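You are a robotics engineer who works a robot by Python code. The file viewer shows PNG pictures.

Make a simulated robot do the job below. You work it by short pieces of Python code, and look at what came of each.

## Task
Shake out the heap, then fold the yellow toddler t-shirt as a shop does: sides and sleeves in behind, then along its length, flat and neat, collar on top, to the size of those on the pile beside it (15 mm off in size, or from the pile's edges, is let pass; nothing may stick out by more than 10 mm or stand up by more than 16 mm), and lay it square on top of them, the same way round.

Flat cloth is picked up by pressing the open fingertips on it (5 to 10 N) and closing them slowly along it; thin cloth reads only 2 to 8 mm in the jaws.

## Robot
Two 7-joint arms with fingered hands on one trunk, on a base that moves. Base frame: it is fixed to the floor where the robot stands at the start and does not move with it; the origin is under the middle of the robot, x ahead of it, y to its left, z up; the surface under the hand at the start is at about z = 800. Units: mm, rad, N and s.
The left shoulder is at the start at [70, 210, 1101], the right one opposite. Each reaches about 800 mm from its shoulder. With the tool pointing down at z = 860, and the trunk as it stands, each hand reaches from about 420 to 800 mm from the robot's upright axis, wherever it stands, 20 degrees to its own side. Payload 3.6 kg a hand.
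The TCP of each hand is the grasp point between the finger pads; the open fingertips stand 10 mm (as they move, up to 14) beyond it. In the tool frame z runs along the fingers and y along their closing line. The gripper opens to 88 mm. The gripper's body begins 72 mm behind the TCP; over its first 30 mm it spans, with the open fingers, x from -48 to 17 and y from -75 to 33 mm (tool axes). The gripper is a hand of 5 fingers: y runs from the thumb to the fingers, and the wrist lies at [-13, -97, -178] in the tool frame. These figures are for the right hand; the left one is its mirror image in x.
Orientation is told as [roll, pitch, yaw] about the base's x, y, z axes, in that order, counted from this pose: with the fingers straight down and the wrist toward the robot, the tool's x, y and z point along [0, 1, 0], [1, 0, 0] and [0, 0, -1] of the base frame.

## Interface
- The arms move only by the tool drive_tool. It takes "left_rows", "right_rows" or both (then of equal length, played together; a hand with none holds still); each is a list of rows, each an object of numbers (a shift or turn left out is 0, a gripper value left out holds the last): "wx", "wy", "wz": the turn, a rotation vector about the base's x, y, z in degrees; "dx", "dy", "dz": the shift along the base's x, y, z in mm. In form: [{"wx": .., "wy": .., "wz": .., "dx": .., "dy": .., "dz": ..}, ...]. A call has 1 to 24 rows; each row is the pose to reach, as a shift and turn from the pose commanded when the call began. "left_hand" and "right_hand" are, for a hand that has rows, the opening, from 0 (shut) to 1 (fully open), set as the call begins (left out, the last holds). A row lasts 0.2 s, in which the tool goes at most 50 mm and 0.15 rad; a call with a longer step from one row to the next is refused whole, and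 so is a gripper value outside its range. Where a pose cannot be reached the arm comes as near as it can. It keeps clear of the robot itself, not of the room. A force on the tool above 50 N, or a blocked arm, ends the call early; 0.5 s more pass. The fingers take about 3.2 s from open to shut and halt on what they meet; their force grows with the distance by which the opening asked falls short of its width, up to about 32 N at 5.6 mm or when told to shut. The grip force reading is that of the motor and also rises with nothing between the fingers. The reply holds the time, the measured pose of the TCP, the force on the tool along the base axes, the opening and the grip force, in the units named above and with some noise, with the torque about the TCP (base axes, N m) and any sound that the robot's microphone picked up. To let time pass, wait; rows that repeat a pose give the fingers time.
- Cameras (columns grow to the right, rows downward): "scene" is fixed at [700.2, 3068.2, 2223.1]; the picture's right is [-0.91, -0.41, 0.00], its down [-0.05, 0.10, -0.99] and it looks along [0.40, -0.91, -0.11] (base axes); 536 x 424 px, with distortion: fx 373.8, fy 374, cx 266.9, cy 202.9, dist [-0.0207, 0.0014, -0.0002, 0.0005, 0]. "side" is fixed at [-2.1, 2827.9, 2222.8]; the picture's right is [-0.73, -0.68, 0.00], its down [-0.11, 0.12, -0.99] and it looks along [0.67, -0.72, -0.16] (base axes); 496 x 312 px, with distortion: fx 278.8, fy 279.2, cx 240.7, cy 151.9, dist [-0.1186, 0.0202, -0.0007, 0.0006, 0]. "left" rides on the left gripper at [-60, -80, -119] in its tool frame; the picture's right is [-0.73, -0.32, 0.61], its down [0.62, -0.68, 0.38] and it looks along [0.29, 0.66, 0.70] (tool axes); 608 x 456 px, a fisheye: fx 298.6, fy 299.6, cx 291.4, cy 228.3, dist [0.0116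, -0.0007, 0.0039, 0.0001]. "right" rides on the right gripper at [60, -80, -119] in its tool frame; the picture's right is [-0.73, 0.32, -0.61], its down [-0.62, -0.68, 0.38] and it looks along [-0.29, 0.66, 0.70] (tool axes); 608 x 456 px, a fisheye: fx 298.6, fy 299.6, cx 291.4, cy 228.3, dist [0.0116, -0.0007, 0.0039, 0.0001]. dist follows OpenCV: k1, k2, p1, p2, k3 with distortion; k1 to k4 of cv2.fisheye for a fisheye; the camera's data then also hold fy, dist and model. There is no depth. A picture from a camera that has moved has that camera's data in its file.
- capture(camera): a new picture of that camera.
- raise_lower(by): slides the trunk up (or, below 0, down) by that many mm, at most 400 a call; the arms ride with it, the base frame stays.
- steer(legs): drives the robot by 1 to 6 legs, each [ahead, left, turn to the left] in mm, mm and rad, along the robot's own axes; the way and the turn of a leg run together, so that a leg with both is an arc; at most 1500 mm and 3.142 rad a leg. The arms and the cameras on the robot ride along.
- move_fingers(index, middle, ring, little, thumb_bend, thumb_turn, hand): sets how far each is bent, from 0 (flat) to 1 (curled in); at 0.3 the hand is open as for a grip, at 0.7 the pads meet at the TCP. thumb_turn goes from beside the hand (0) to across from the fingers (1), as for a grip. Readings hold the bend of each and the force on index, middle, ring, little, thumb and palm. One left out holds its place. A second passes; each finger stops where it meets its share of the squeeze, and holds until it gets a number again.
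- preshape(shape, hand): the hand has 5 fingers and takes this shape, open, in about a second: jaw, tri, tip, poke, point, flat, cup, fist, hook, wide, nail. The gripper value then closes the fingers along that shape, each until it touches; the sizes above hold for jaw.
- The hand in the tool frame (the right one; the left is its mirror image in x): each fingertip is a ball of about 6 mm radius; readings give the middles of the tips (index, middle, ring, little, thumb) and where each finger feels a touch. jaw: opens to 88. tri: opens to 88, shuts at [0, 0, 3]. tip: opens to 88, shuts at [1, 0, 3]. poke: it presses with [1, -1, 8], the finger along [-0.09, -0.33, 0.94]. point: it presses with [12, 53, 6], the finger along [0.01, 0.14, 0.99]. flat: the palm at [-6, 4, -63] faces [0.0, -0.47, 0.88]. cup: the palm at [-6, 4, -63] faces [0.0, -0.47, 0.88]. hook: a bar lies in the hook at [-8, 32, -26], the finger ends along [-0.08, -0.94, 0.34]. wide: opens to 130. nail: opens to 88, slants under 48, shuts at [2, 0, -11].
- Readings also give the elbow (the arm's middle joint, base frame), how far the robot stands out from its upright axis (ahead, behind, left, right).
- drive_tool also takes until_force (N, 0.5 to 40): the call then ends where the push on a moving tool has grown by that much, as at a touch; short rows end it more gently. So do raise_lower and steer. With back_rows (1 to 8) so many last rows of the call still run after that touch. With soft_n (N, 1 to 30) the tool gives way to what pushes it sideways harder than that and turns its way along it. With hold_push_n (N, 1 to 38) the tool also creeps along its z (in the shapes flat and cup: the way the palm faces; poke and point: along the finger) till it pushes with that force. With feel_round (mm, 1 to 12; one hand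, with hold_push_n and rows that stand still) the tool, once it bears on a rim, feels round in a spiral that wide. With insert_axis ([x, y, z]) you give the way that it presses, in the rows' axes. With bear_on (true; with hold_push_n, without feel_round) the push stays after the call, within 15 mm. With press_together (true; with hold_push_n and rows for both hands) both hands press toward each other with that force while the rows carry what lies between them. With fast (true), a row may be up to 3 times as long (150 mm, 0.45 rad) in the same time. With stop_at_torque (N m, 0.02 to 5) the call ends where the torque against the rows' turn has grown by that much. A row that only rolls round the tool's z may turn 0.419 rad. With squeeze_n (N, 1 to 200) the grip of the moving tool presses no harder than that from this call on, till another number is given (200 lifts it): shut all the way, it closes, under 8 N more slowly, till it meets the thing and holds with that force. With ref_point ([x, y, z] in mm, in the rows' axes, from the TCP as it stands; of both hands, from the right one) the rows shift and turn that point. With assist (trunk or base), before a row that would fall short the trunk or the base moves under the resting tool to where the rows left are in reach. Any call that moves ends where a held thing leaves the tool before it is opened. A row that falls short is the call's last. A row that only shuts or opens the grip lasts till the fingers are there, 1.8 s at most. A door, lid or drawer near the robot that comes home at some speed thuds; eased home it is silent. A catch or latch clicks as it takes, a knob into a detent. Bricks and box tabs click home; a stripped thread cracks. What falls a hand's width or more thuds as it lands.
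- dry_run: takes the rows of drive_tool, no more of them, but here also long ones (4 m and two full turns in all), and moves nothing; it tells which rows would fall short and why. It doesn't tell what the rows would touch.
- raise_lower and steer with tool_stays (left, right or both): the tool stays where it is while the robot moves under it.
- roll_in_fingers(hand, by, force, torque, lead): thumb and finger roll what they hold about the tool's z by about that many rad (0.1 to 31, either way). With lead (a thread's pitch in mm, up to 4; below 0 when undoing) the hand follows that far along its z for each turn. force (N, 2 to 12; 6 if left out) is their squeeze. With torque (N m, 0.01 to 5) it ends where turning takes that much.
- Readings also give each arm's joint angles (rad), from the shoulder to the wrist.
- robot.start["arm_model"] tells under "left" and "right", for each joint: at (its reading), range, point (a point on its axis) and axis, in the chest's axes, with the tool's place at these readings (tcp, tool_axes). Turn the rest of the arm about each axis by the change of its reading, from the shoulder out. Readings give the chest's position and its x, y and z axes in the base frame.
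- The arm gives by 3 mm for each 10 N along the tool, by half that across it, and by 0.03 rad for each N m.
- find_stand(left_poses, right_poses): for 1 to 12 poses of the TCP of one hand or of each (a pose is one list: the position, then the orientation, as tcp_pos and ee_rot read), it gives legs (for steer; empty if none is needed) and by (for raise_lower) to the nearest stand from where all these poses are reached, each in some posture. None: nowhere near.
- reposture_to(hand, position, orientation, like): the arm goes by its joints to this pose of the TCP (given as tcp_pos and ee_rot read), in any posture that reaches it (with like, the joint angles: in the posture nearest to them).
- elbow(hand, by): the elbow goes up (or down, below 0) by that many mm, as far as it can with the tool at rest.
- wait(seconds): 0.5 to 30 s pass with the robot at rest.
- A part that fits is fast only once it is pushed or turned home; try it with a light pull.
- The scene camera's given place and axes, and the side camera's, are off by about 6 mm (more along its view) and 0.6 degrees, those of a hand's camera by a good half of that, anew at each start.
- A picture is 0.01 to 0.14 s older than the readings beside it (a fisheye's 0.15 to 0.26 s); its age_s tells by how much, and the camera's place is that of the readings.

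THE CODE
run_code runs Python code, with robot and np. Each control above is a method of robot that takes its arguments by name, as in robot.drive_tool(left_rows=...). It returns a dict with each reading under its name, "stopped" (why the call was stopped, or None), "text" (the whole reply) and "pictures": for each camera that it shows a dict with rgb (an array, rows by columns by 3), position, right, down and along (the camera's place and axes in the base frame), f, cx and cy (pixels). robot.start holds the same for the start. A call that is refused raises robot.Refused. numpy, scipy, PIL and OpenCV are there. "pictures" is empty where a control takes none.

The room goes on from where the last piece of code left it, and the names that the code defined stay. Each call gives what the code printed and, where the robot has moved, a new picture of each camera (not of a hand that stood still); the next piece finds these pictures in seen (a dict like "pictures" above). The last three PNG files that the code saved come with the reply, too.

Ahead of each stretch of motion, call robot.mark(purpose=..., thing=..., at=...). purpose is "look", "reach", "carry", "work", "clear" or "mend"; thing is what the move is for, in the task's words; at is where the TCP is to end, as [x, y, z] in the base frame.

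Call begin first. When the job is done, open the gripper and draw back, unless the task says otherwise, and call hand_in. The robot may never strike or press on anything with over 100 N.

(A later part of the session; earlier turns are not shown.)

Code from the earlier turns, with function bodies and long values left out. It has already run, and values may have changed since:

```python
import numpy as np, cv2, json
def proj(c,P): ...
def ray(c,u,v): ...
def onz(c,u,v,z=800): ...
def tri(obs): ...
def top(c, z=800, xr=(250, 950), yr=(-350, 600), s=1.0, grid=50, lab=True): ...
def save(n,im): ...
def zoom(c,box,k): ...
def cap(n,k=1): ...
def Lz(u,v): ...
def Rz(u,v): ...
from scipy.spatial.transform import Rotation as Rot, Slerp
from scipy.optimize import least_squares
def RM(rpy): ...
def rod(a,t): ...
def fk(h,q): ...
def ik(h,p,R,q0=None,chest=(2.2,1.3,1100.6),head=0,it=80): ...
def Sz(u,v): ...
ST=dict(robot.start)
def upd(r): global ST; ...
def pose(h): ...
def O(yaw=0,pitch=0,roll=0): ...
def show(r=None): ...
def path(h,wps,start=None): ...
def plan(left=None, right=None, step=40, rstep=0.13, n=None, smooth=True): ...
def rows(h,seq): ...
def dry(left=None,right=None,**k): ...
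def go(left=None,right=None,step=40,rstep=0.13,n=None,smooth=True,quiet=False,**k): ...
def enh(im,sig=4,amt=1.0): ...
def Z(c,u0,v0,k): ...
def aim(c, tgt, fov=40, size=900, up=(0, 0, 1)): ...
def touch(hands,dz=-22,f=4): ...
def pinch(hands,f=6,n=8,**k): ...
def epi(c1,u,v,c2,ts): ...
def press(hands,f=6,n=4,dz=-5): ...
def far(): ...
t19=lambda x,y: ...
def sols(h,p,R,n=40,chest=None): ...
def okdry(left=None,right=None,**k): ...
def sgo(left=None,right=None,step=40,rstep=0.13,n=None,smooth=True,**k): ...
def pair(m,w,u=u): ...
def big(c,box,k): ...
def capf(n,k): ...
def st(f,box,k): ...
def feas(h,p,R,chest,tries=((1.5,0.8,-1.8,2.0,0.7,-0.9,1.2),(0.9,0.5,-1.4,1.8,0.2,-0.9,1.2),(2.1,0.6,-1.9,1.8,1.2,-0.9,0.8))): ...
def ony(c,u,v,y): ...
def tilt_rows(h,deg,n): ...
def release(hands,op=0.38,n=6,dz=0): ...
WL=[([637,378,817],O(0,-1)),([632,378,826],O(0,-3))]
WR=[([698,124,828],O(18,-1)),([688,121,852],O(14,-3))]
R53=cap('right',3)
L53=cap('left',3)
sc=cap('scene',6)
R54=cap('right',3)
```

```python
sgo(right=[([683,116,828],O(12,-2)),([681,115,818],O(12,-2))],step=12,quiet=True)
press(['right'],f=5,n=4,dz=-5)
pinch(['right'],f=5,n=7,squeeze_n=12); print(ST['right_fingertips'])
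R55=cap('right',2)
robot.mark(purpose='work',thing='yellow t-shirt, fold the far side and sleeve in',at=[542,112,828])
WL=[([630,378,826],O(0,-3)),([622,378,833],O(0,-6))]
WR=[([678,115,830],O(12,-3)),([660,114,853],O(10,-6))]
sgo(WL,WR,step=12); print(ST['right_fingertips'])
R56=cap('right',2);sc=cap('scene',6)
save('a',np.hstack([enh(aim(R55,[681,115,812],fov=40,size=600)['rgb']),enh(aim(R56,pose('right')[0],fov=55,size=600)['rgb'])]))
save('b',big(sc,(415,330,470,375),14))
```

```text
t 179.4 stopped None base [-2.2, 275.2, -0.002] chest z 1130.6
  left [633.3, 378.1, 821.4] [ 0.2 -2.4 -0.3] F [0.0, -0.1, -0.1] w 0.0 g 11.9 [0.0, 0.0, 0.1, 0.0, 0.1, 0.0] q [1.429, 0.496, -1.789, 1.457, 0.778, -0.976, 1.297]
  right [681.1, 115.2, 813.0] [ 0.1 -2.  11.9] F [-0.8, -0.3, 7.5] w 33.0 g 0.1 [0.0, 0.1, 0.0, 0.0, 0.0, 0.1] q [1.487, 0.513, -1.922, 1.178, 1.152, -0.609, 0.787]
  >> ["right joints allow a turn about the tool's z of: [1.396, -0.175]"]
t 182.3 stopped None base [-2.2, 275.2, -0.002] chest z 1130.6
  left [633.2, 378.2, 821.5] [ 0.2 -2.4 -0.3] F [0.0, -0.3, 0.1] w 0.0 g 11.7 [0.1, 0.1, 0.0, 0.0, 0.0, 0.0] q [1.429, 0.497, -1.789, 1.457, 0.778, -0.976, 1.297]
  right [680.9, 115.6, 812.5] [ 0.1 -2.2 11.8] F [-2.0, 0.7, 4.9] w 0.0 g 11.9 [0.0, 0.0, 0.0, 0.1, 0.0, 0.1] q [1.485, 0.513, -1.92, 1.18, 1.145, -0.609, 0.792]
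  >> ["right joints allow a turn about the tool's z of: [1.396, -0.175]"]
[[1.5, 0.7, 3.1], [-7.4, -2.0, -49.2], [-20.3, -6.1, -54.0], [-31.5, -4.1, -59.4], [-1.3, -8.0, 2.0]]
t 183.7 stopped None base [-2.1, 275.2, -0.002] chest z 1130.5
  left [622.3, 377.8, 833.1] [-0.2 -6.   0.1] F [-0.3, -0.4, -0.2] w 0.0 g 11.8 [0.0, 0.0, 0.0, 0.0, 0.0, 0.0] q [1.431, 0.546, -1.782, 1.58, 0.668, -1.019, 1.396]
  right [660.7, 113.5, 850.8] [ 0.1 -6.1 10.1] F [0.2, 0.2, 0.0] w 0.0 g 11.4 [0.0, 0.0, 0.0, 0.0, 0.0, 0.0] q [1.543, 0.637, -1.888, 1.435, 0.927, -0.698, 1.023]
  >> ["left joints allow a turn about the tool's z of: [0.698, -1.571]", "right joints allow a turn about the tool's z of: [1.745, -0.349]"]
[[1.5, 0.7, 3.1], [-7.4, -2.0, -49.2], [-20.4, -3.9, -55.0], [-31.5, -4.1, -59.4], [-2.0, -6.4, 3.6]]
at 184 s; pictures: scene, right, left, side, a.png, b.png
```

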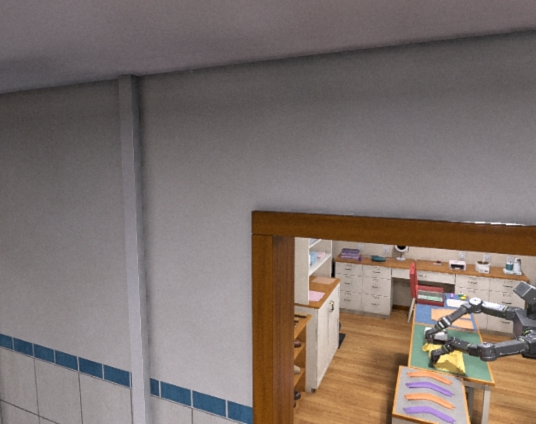

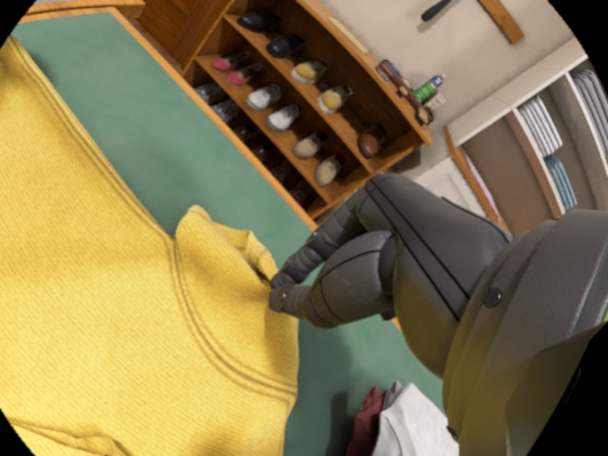

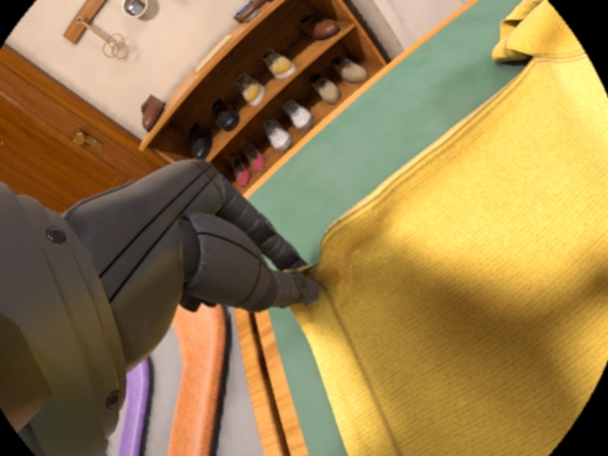

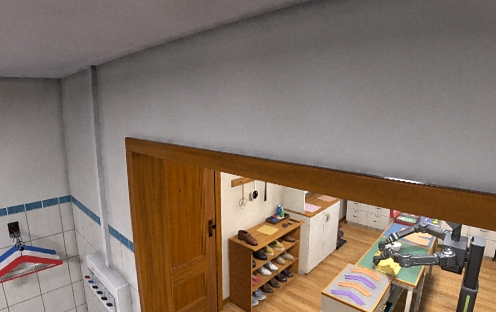

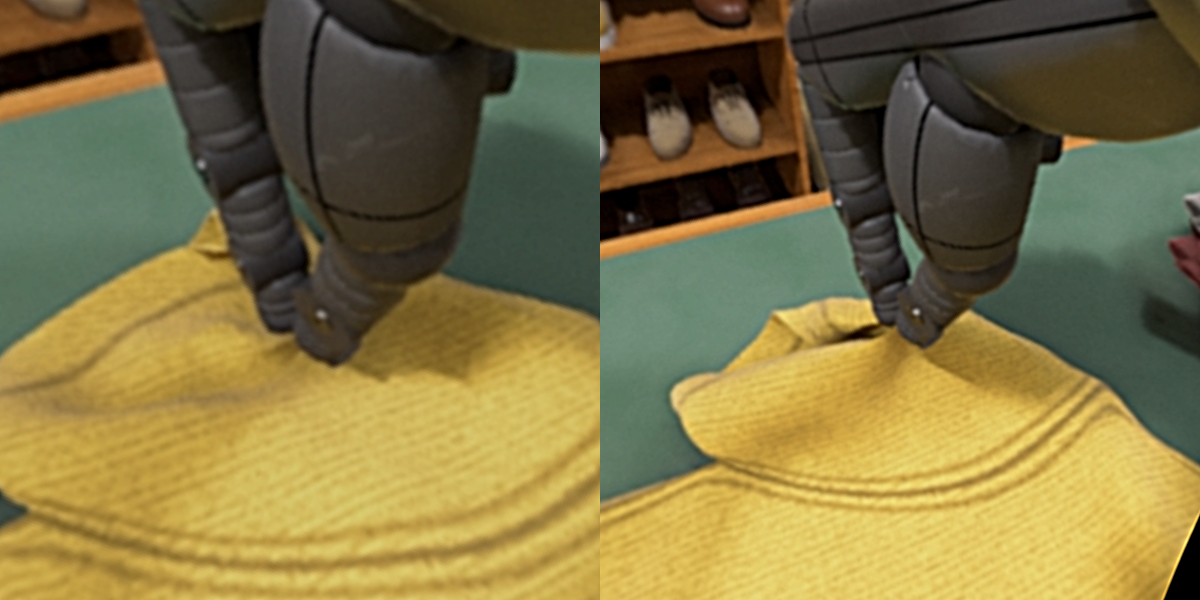

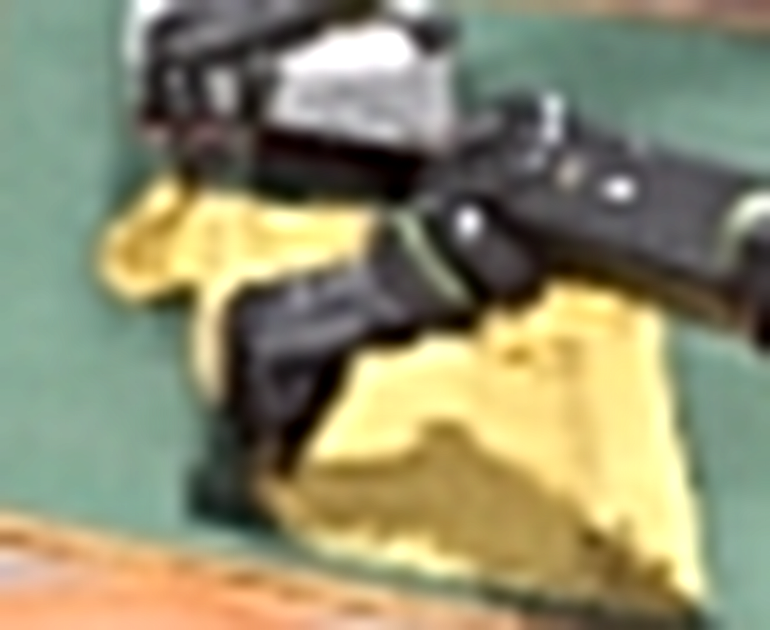

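```python
WL=[([606,378,841],O(0,-9)),([590,378,842],O(0,-13)),([574,379,836],O(0,-18)),([564,379,828],O(0,-22))]
WR=[([630,113,872],O(9,-9)),([595,112,877],O(8,-13)),([562,111,862],O(6,-18)),([545,110,841],O(5,-22))]
sgo(WL,WR,step=15)
R57=cap('right',3);L57=cap('left',3);sc=cap('scene',6)
save('b',top(L57,z=808,xr=(400,700),yr=(-10,440),s=2))
save('c',top(R57,z=808,xr=(400,700),yr=(-10,440),s=2))
save('a',big(sc,(415,330,480,378),14))
```

```text
t 187.0 stopped None base [-2.2, 275.2, -0.002] chest z 1131.5
  left [564.2, 378.7, 828.1] [  0.3 -22.   -0.1] F [0.1, -0.6, 0.4] w 0.0 g 11.9 [0.1, 0.0, 0.1, 0.0, 0.1, 0.0] q [1.306, 0.663, -1.827, 1.929, 0.117, -1.232, 1.731]
  right [544.7, 110.1, 841.1] [  0.  -21.6   5. ] F [0.2, 2.2, 0.0] w 0.0 g 12.7 [0.0, 0.1, 0.1, 0.0, 0.1, 0.1] q [1.335, 0.923, -1.843, 2.066, 0.089, -1.038, 1.651]
  >> ["left joints allow a turn about the tool's z of: [1.396, -0.175]", "right joints allow a turn about the tool's z of: [1.222, -1.222]"]
at 187 s; pictures: scene, right, left, side, b.png, c.png, a.png
```

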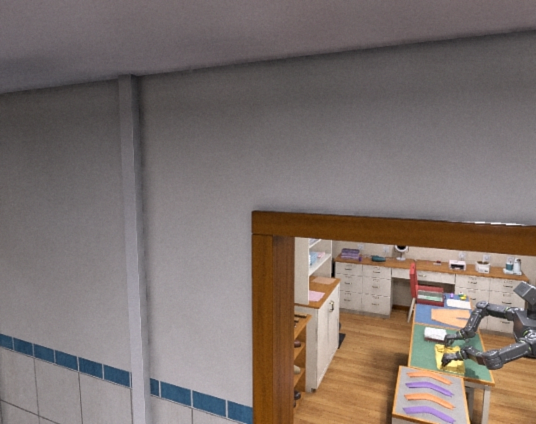

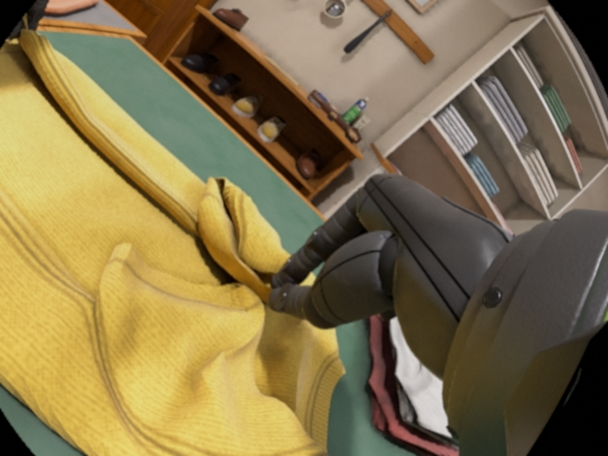

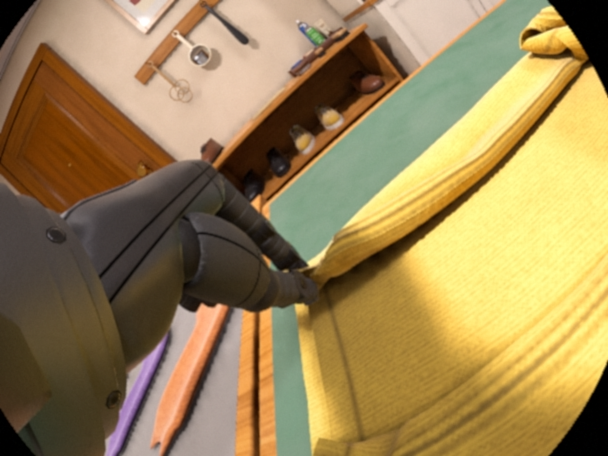

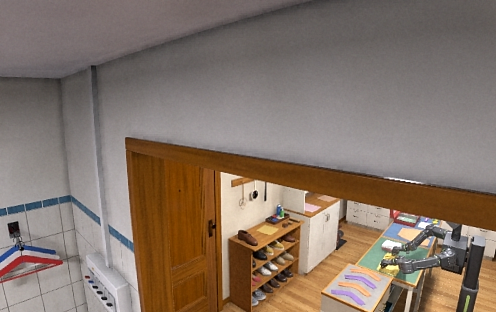

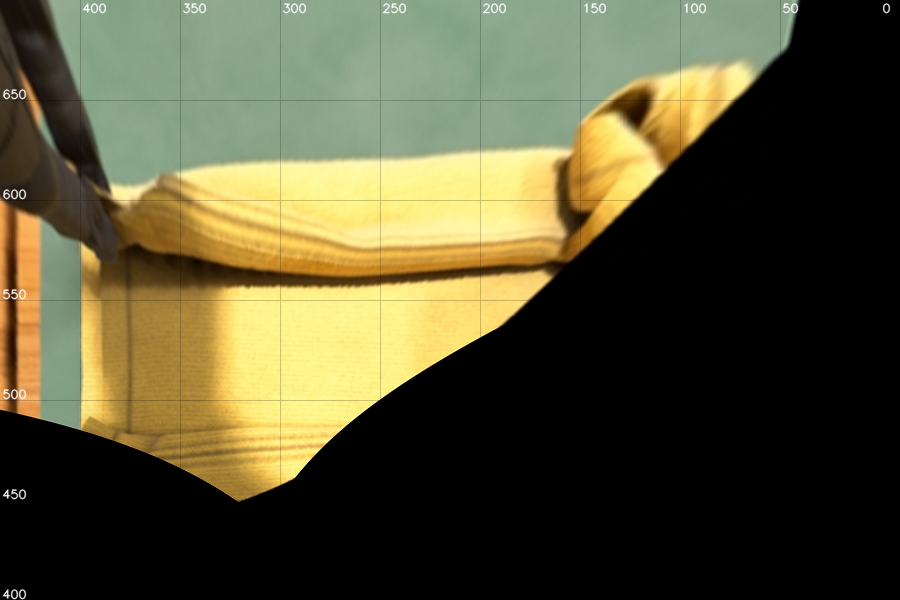

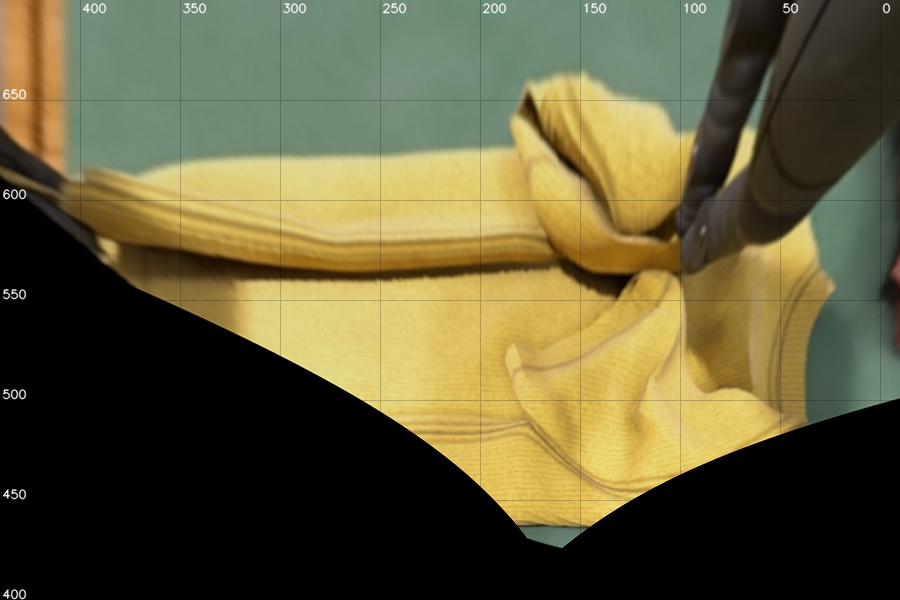

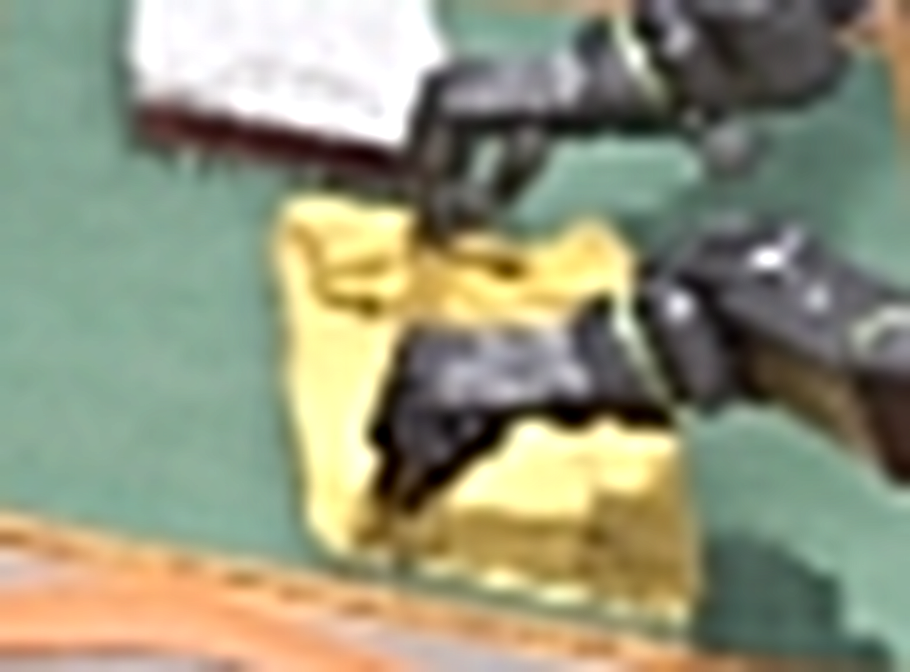

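```python
sgo([([562,380,825],O(0,-23)),([560,381,821],O(0,-24))],[([533,108,838],O(5,-22)),([523,107,832],O(5,-22))],step=8)
R58=cap('right',3);L58=cap('left',3);sc=cap('scene',6)
save('b',top(L58,z=812,xr=(400,700),yr=(-10,440),s=2))
save('c',top(R58,z=812,xr=(400,700),yr=(-10,440),s=2))
save('a',big(sc,(415,330,480,378),14))
```

```text
t 188.0 stopped None base [-2.1, 275.2, -0.002] chest z 1130.4
  left [559.2, 381.3, 820.8] [  0.  -23.9   0. ] F [0.5, -0.5, 0.6] w 0.0 g 12.4 [0.1, 0.0, 0.0, 0.1, 0.0, 0.0] q [1.292, 0.672, -1.859, 1.943, 0.045, -1.239, 1.78]
  right [523.1, 107.1, 831.8] [ -0.3 -22.2   5.1] F [0.7, 1.6, -0.4] w 0.0 g 12.7 [0.0, 0.0, 0.0, 0.0, 0.1, 0.0] q [1.312, 0.953, -1.878, 2.131, 0.012, -1.08, 1.695]
  >> ["left joints allow a turn about the tool's z of: [6.109, -0.175]", "right joints allow a turn about the tool's z of: [0.349, -1.222]"]
at 188 s; pictures: scene, right, left, side, b.png, c.png, a.png
```

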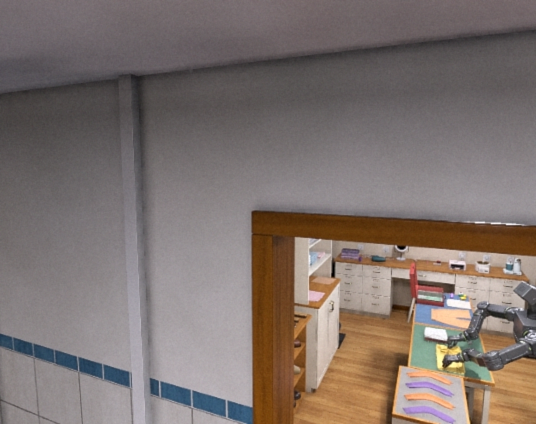

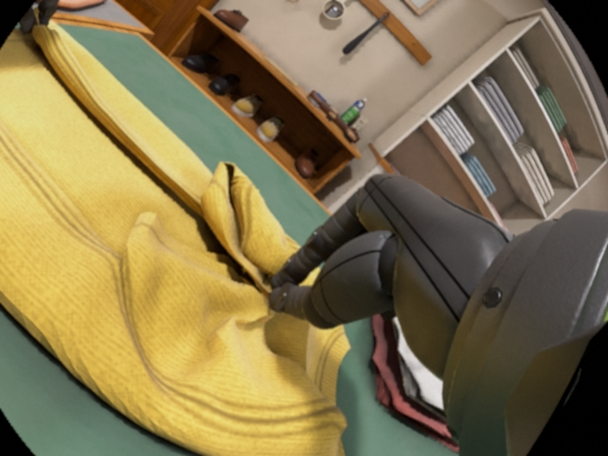

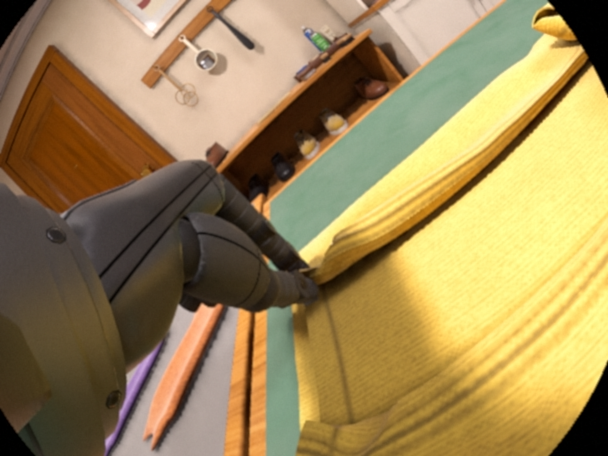

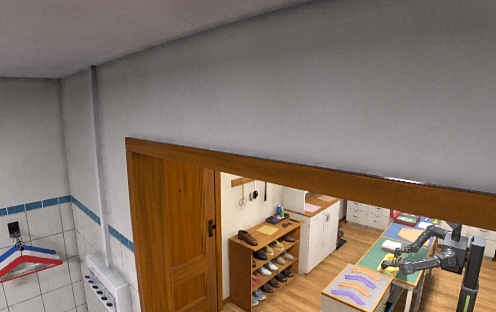

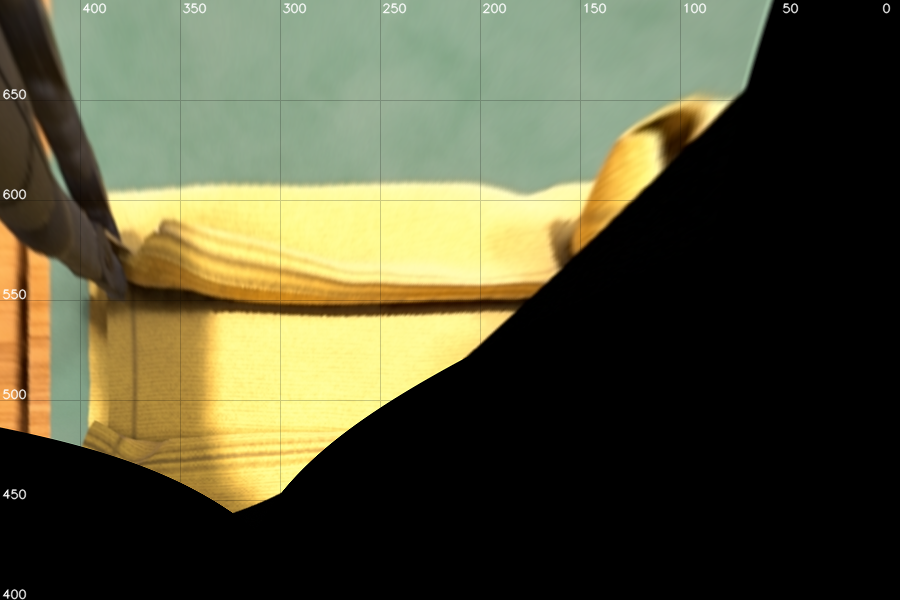

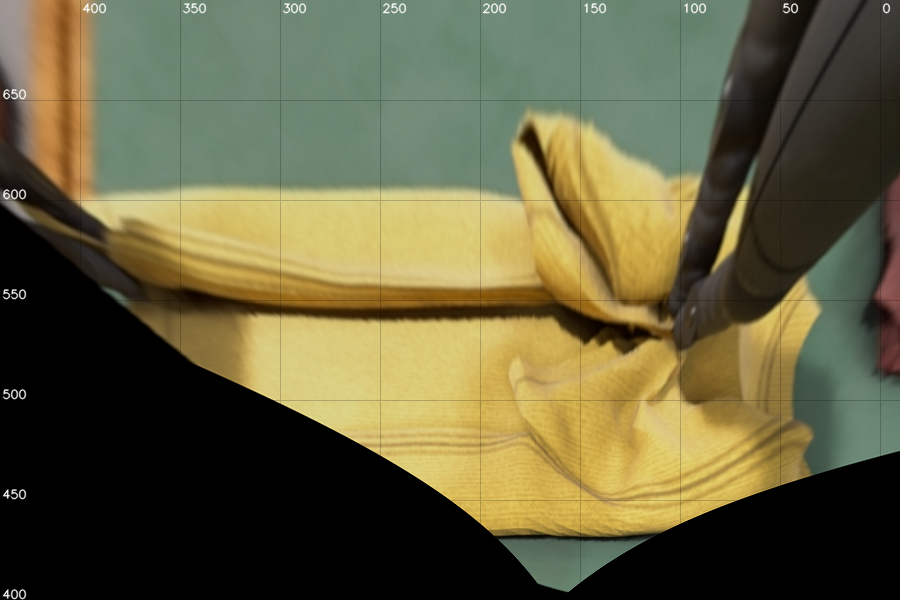

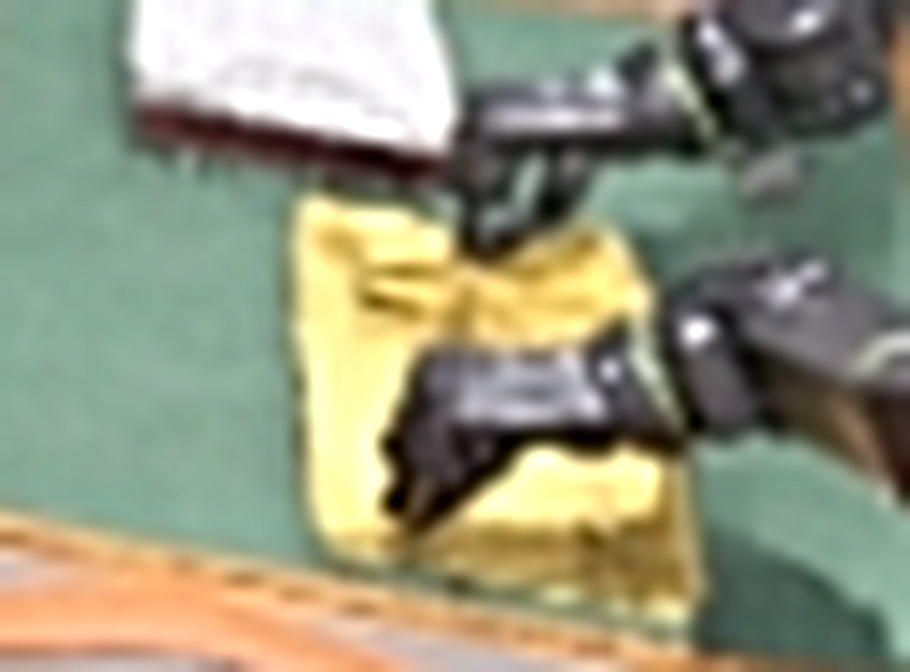

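```python
robot.mark(purpose='clear',thing='yellow t-shirt, far side',at=[560,100,950])
release(['left','right'],op=0.22,n=4,dz=3)
WL=[([542,381,823],O(0,-13)),([522,381,824],O(0,-4)),([515,382,860],O(0,0)),([570,370,980],O(-10,0))]
WR=[([521,107,845],O(5,-15)),([520,107,862],O(5,-8)),([535,100,895],O(5,0)),([590,85,975],O(5,0))]
sgo(WL,WR,step=24)
R59=cap('right',4);L59=cap('left',4);sc=cap('scene',8);sd=cap('side',8)
save('b',top(L59,z=812,xr=(390,660),yr=(-10,440),s=2.6,grid=25))
save('c',top(R59,z=812,xr=(390,660),yr=(-10,440),s=2.6,grid=25))
save('a',np.hstack([big(sc,(425,335,475,378),14),big(sd,(372,240,420,283),14)]))
```

```text
t 190.0 stopped None base [-2.2, 275.2, -0.002] chest z 1130.4
  left [559.4, 381.6, 823.4] [  0.  -23.8   0. ] F [0.3, -0.5, -0.1] w 21.8 g 0.1 [0.0, 0.0, 0.0, 0.0, 0.0, 0.0] q [1.295, 0.675, -1.854, 1.946, 0.052, -1.241, 1.773]
  right [523.8, 107.1, 834.5] [ -0.3 -22.2   5.1] F [0.0, 1.7, -0.8] w 18.5 g 0.0 [0.0, 0.1, 0.0, 0.0, 0.1, 0.0] q [1.318, 0.955, -1.876, 2.133, 0.021, -1.08, 1.688]
  >> ["left joints allow a turn about the tool's z of: [6.109, -0.175]", "right joints allow a turn about the tool's z of: [0.349, -1.222]"]
t 193.1 stopped None base [-2.1, 275.2, -0.002] chest z 1129.7
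  left [570.4, 369.8, 980.3] [ -0.2  -0.3 -10. ] F [-0.2, -0.4, -0.3] w 21.5 g 0.0 [0.1, 0.0, 0.0, 0.1, 0.1, 0.0] q [1.698, 0.672, -1.639, 1.822, 1.103, -1.208, 1.084]
  right [590.2, 85.1, 975.2] [ 0.3 -0.1  4.9] F [-0.6, 0.3, 0.0] w 18.8 g 0.0 [0.0, 0.0, 0.0, 0.0, 0.1, 0.1] q [1.768, 0.857, -1.754, 1.78, 1.169, -1.093, 0.969]
  >> ["left joints allow a turn about the tool's z of: [1.745, -1.571]", "right joints allow a turn about the tool's z of: [1.396, -1.571]"]
at 193 s; pictures: scene, right, left, side, b.png, c.png, a.png
```

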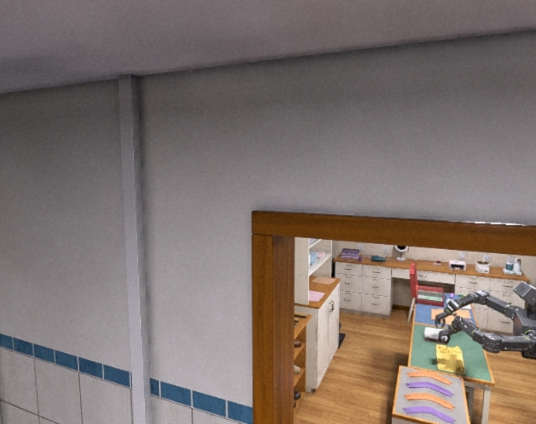

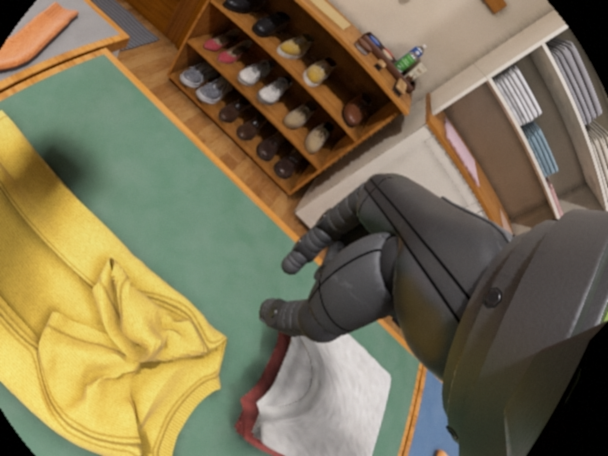

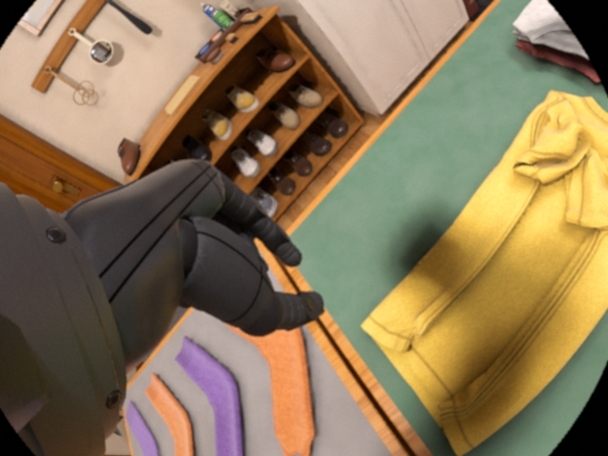

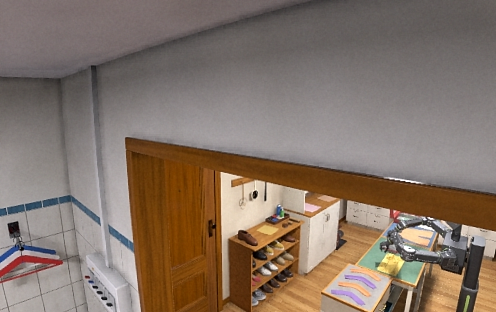

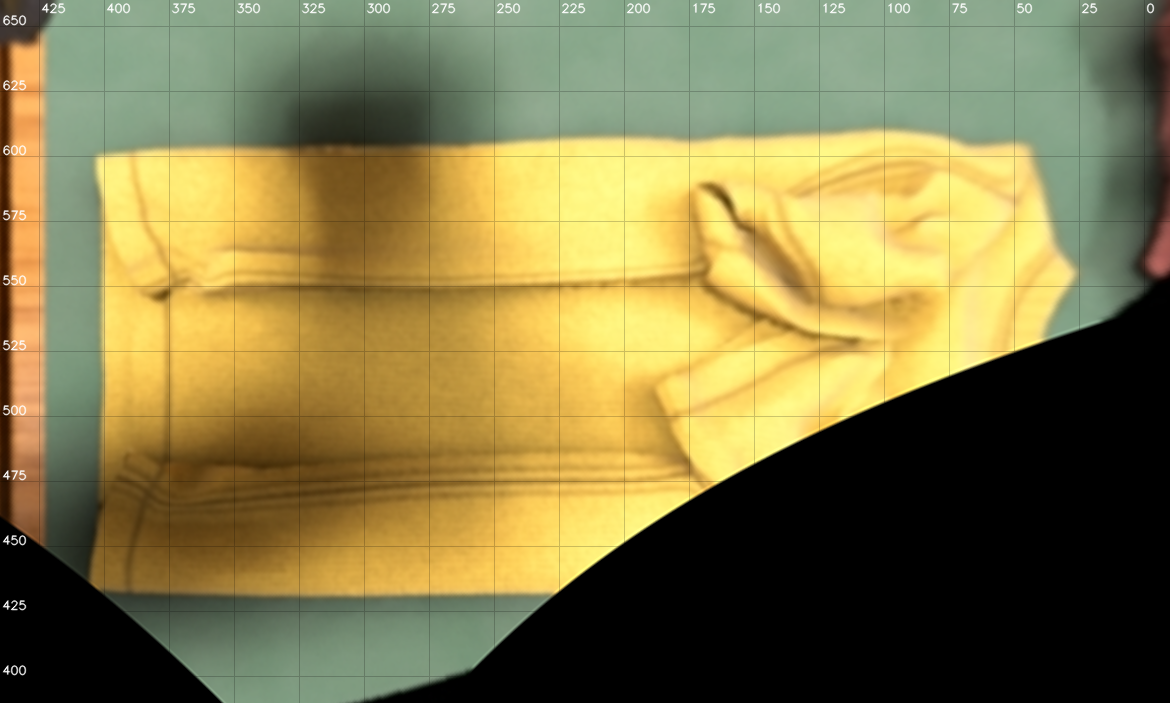

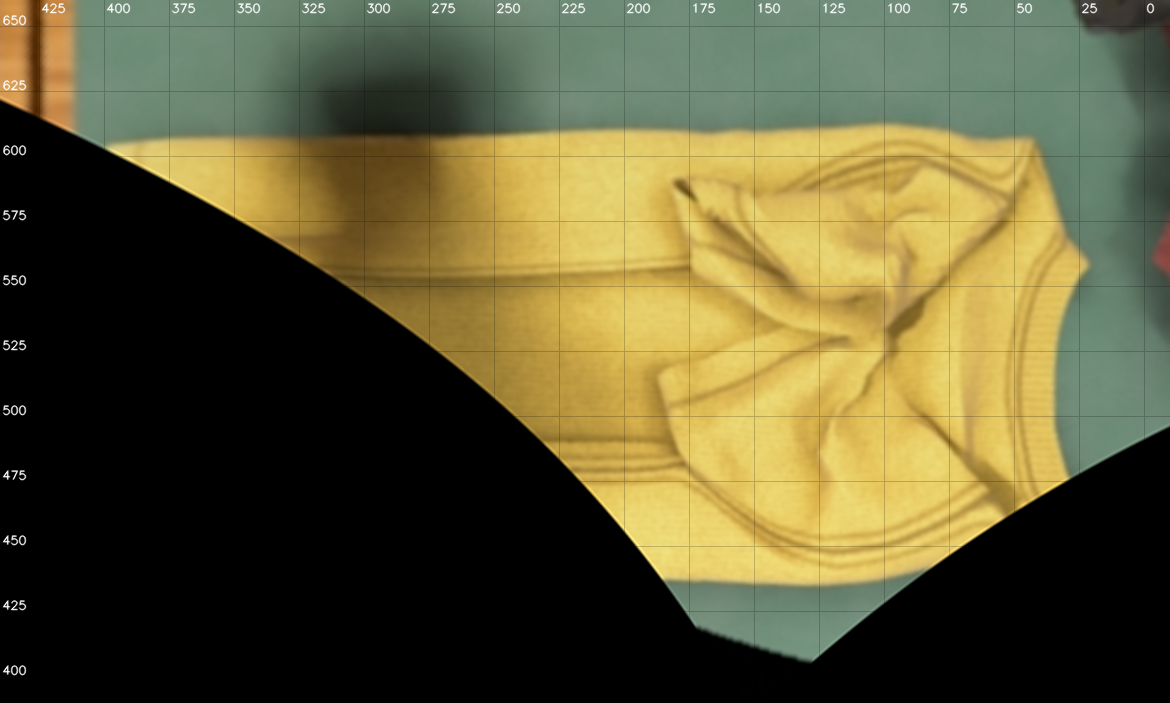

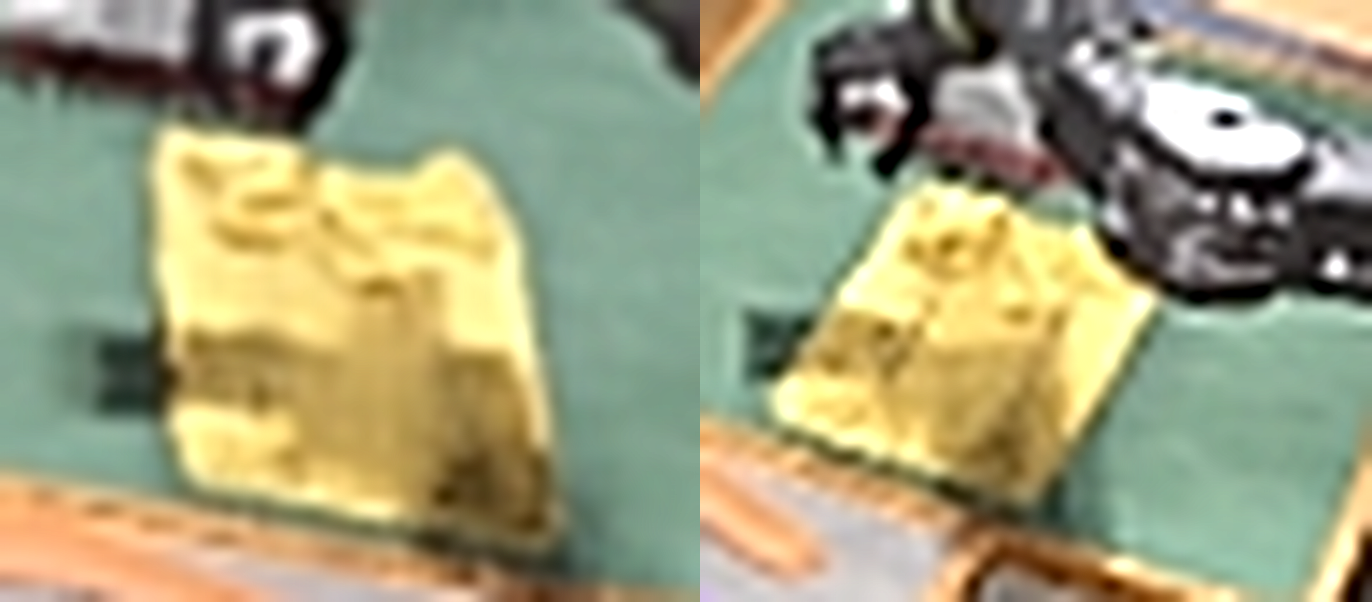

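```python
import re
from scipy.ndimage import map_coordinates
caps={k:v for k,v in list(globals().items()) if re.fullmatch(r'[LR]\d+',k) and isinstance(v,dict) and 'rgb' in v}
edges={'far':(0,776,1,(-310,420)),'near':(0,277,-1,(-310,420)),'left':(1,426,1,(285,770)),'right':(1,-317,-1,(285,770))}
obs=[]
ts=np.arange(-16,16.01,0.25)
for name,c in caps.items():
    f=c['rgb'].astype(float); G=(f[...,1]-f[...,0])/(f[...,1]+f[...,0]+1); B=(f[...,2])/(f[...,1]+1); Gv=f[...,1]; D=f[...,1]-f[...,0]
    for ei,(en,(ax,val,sg,rg)) in enumerate(edges.items()):
        for s in np.arange(rg[0],rg[1],15):
            P=np.zeros((len(ts),3));P[:,2]=800;P[:,ax]=val+sg*ts;P[:,1-ax]=s
            uv=proj(c,P)
            if uv[:,0].min()<3 or uv[:,0].max()>604 or uv[:,1].min()<3 or uv[:,1].max()>452: continue
            if np.hypot(uv[:,0]-291,uv[:,1]-228).max()>325: continue
            ppm=np.linalg.norm(uv[-1]-uv[0])/32
            if ppm<0.45: continue
            sm=lambda I:map_coordinates(I,[uv[:,1],uv[:,0]],order=1)
            g=sm(G);b=sm(B);gv=sm(Gv);d=sm(D)
            if not(g[:20].min()>0.06 and gv[:20].min()>70): continue
            i=np.argmax(g<-0.03)
            if i<24 or i>len(ts)-30: continue
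            j=i+int(3/ppm/0.25*0.8); j=min(j,len(ts)-1); k0=max(0,i-int(4/ppm/0.25))
            if not(g[j]<-0.13 and g[j]>-0.4 and g[k0]>0.06): continue
            m=(d[k0]+d[j])/2; ii=k0+np.argmax(d[k0:j+1]<m); fr=(d[ii-1]-m)/(d[ii-1]-d[ii])
            obs.append((name,ei,*(uv[ii-1]+fr*(uv[ii]-uv[ii-1])),ppm))
print(len(obs),len(caps),[sum(o[1]==i for o in obs) for i in range(4)])
def fix(c,x):
    Rc=np.array([c['right'],c['down'],c['along']]).T; d=dict(c)
    d['position']=c['position']+Rc@x[:3]; Rn=Rc@Rot.from_rotvec(x[3:]/1000).as_matrix()
    d['right'],d['down'],d['along']=Rn.T; return d
W=[];Pp=[];RC=[];HH=[];EI=[];PM=[]
for n,ei,u,v,ppm in obs:
    c=caps[n];Rc=np.array([c['right'],c['down'],c['along']]).T
    W.append(Rc.T@ray(c,u,v));Pp.append(c['position']);RC.append(Rc);HH.append(n[0]=='R');EI.append(ei);PM.append(ppm)
W,Pp,RC,HH,EI,PM=map(np.array,(W,Pp,RC,HH,EI,PM))
def res(x):
    X=np.where(HH[:,None],x[6:12],x[:6]); w=np.einsum('nij,nj->ni',RC,Rot.from_rotvec(X[:,3:]/1000).apply(W)); p=Pp+np.einsum('nij,nj->ni',RC,X[:,:3])
    Q=p+w*((800+x[17]-p[:,2])/w[:,2])[:,None]; a=x[16]/1000
    q0=Q[:,0]+a*Q[:,1]; q1=Q[:,1]-a*(Q[:,0]-520)
    r=np.where(EI<2,q0,q1)-x[12+EI]
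    return np.r_[r*np.minimum(PM,1),x[[0,1,2,6,7,8]]/3,x[[3,4,5,9,10,11]]/6,x[17]]
x0=np.r_[np.zeros(12),776,277,426,-317,0,0]
so=least_squares(res,x0,loss='soft_l1',f_scale=0.7)
print(so.x,np.median(np.abs(res(x0))),np.median(np.abs(so.fun)))
CAL={'left':so.x[:6],'right':so.x[6:12]}
```

```text
1763 100 [798, 192, 761, 12]
[   0.4    1.9    0.3   -2.1   -2.1   -2.4   -2.4   -1.2   -5.5   -0.7
   -0.7   -7.3  778.3  277.5  428.2 -317.6    3.4   -1.1] 1.1239618734991632 0.36885446864994925
at 193 s; pictures: none, as the robot has not moved
```

```python
_cap=cap
def cal(c,h): return fix(c,CAL[h])
def cap(n,k=1):
    c=_cap(n,k); return cal(c,n) if n in CAL else c
def sweep(cs,xr,yr,zs=np.arange(798,856,1.0),s=1.0,sig=4):
    best=None;vol=[]
    for z in zs:
        ims=[]
        for c in cs:
            t=top(c,z=z,xr=xr,yr=yr,s=s,grid=0).astype(np.float32); valid=(t.sum(2)>5).astype(np.float32)
            g=np.log(t[...,:2].mean(2)+10); g=cv2.GaussianBlur(g,(0,0),0.8*s)-cv2.GaussianBlur(g,(0,0),3*s); ims.append((g,valid))
        sc_=0;n=0
        B=lambda a:cv2.GaussianBlur(a,(0,0),sig*s)
        for i in range(len(ims)):
            for j in range(i):
                a,b=ims[i][0],ims[j][0]; v=(B(ims[i][1]*ims[j][1])>0.97)
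                sc_=sc_+v*B(a*b)/np.sqrt(B(a*a)*B(b*b)+1e-9); n=n+v
        vol.append(sc_/np.maximum(n,1))
    vol=np.array(vol); return zs[vol.argmax(0)],vol.max(0)
def hshow(H,Q,base,xr,yr,s=1.0,k=2.6,lo=800,hi=845,th=0.55):
    col=cv2.applyColorMap(np.clip((H-lo)/(hi-lo)*255,0,255).astype(np.uint8),cv2.COLORMAP_JET)[...,::-1].copy(); col[Q<th]=60
    col=cv2.resize(col,None,fx=k,fy=k,interpolation=cv2.INTER_NEAREST)
    for r in range(6,H.shape[0]-4,14):
        for q in range(6,H.shape[1]-4,14):
            if Q[r,q]>=th: cv2.putText(col,str(int(H[r,q]-800)),(int(q*k)-8,int(r*k)+4),0,0.42,(255,255,255),1,cv2.LINE_AA)
    return col
cL,cR=cal(L59,'left'),cal(R59,'right')
xr=(410,640);yr=(10,420)
H,Q=sweep([cL,cR],xr,yr)
save('a',hshow(H,Q,None,xr,yr))
save('b',np.hstack([enh(aim(cL,[555,125,815],fov=28,size=700,up=(1,0,0))['rgb'],7),enh(aim(cR,[555,125,815],fov=33,size=700,up=(1,0,0))['rgb'],7)]))
```

```text
at 193 s; pictures: a.png, b.png
```

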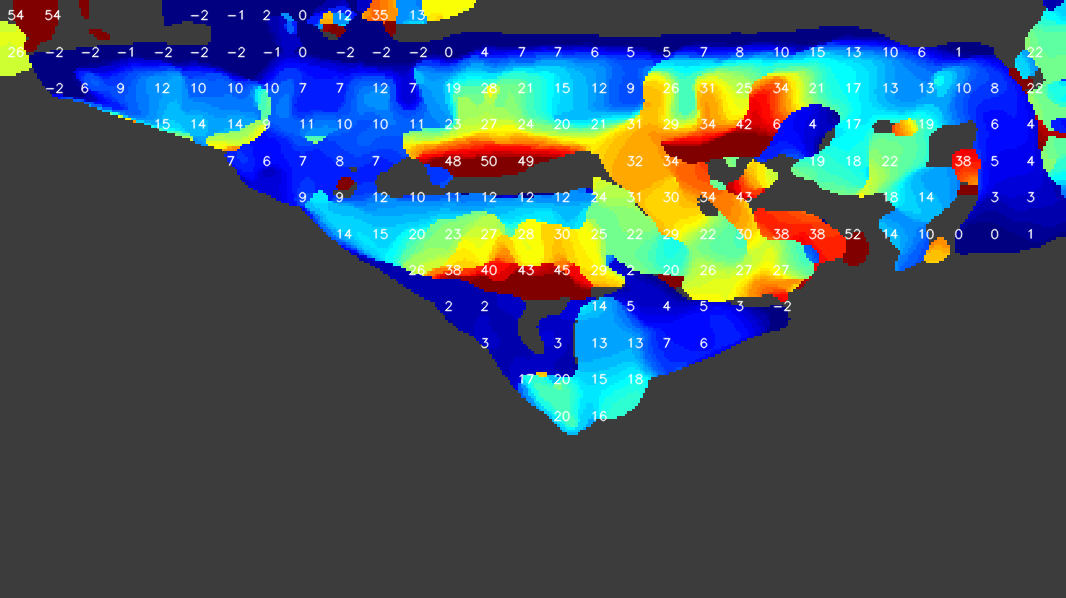

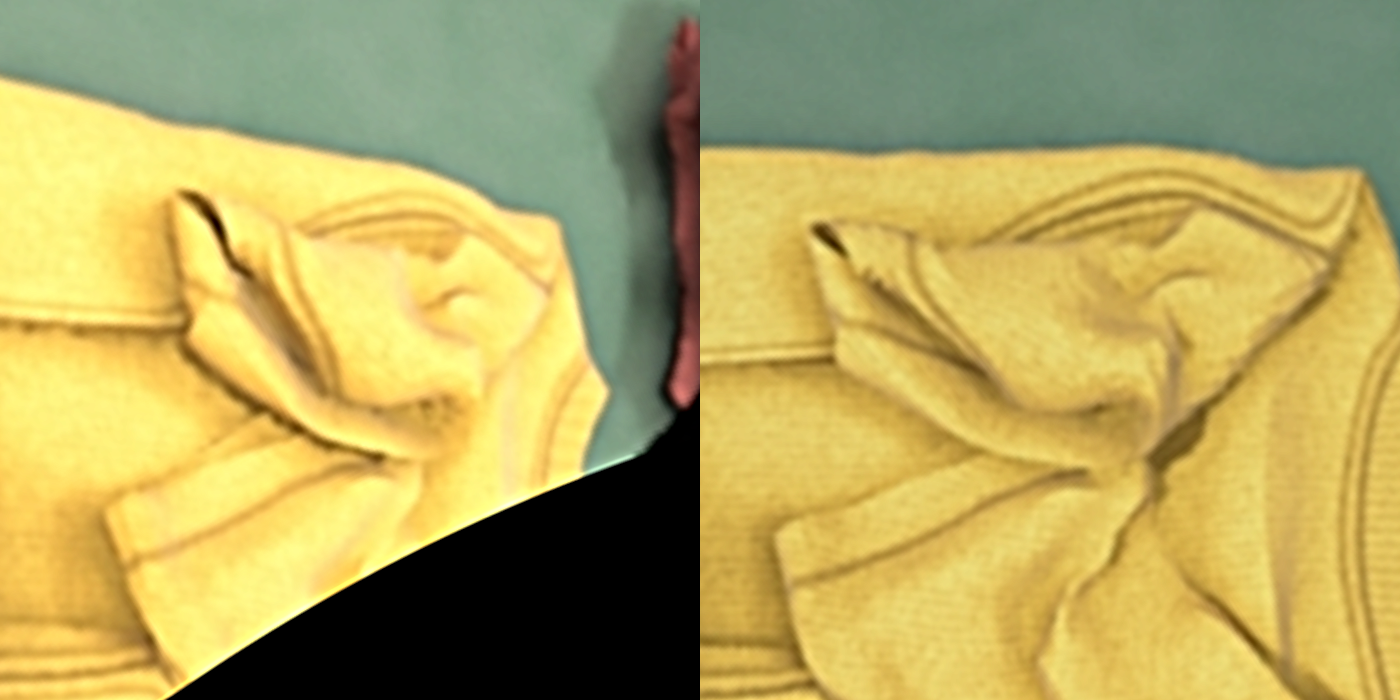

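```python
show()
robot.mark(purpose='mend',thing='yellow t-shirt, spread the bunched far sleeve',at=[562,152,830])
WL=[([570,270,950],O(-28)),([565,175,895],O(-42))]
WR=[([530,10,960],O(25)),([470,-30,925],O(45))]
sgo(WL,WR,step=38,left_hand=0.36)
R60=cap('right',4);L60=cap('left',4)
xr=(410,640);yr=(10,260)
H,Q=sweep([cL,cR,R60,L60],xr,yr,sig=3)
save('a',hshow(H,Q,None,xr,yr,k=3.6,th=0.4))
save('b',enh(top(L60,z=825,xr=(490,640),yr=(60,210),s=6,grid=10),6))
save('c',enh(aim(R60,[510,100,815],fov=45,size=900)['rgb'],6))
```

```text
t 193.1 stopped None base [-2.1, 275.2, -0.002] chest z 1129.7
  left [570.4, 369.8, 980.3] [ -0.2  -0.3 -10. ] F [-0.2, -0.4, -0.3] w 21.5 g 0.0 [0.1, 0.0, 0.0, 0.1, 0.1, 0.0] q [1.698, 0.672, -1.639, 1.822, 1.103, -1.208, 1.084]
  right [590.2, 85.1, 975.2] [ 0.3 -0.1  4.9] F [-0.6, 0.3, 0.0] w 18.8 g 0.0 [0.0, 0.0, 0.0, 0.0, 0.1, 0.1] q [1.768, 0.857, -1.754, 1.78, 1.169, -1.093, 0.969]
  >> ["left joints allow a turn about the tool's z of: [1.745, -1.571]", "right joints allow a turn about the tool's z of: [1.396, -1.571]"]
t 195.0 stopped None base [-2.1, 275.2, -0.002] chest z 1130.2
  left [564.6, 174.8, 894.4] [  0.3   0.  -41.9] F [0.2, -0.2, 0.4] w 33.0 g 0.0 [0.1, 0.1, 0.0, 0.0, 0.0, 0.1] q [1.529, 0.183, -1.695, 1.421, 1.155, -0.892, 0.672]
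  right [469.7, -30.5, 925.7] [-0.2 -0.3 45.2] F [-0.1, -0.3, 0.0] w 18.8 g 0.1 [0.0, 0.1, 0.0, 0.1, 0.0, 0.0] q [1.689, 1.421, -1.784, 1.974, 1.735, -0.845, -0.316]
  >> ["left joints allow a turn about the tool's z of: [1.222, -1.396]", "right joints allow a turn about the tool's z of: [1.92, -1.047]"]
at 195 s; pictures: scene, right, left, side, a.png, b.png, c.png
```

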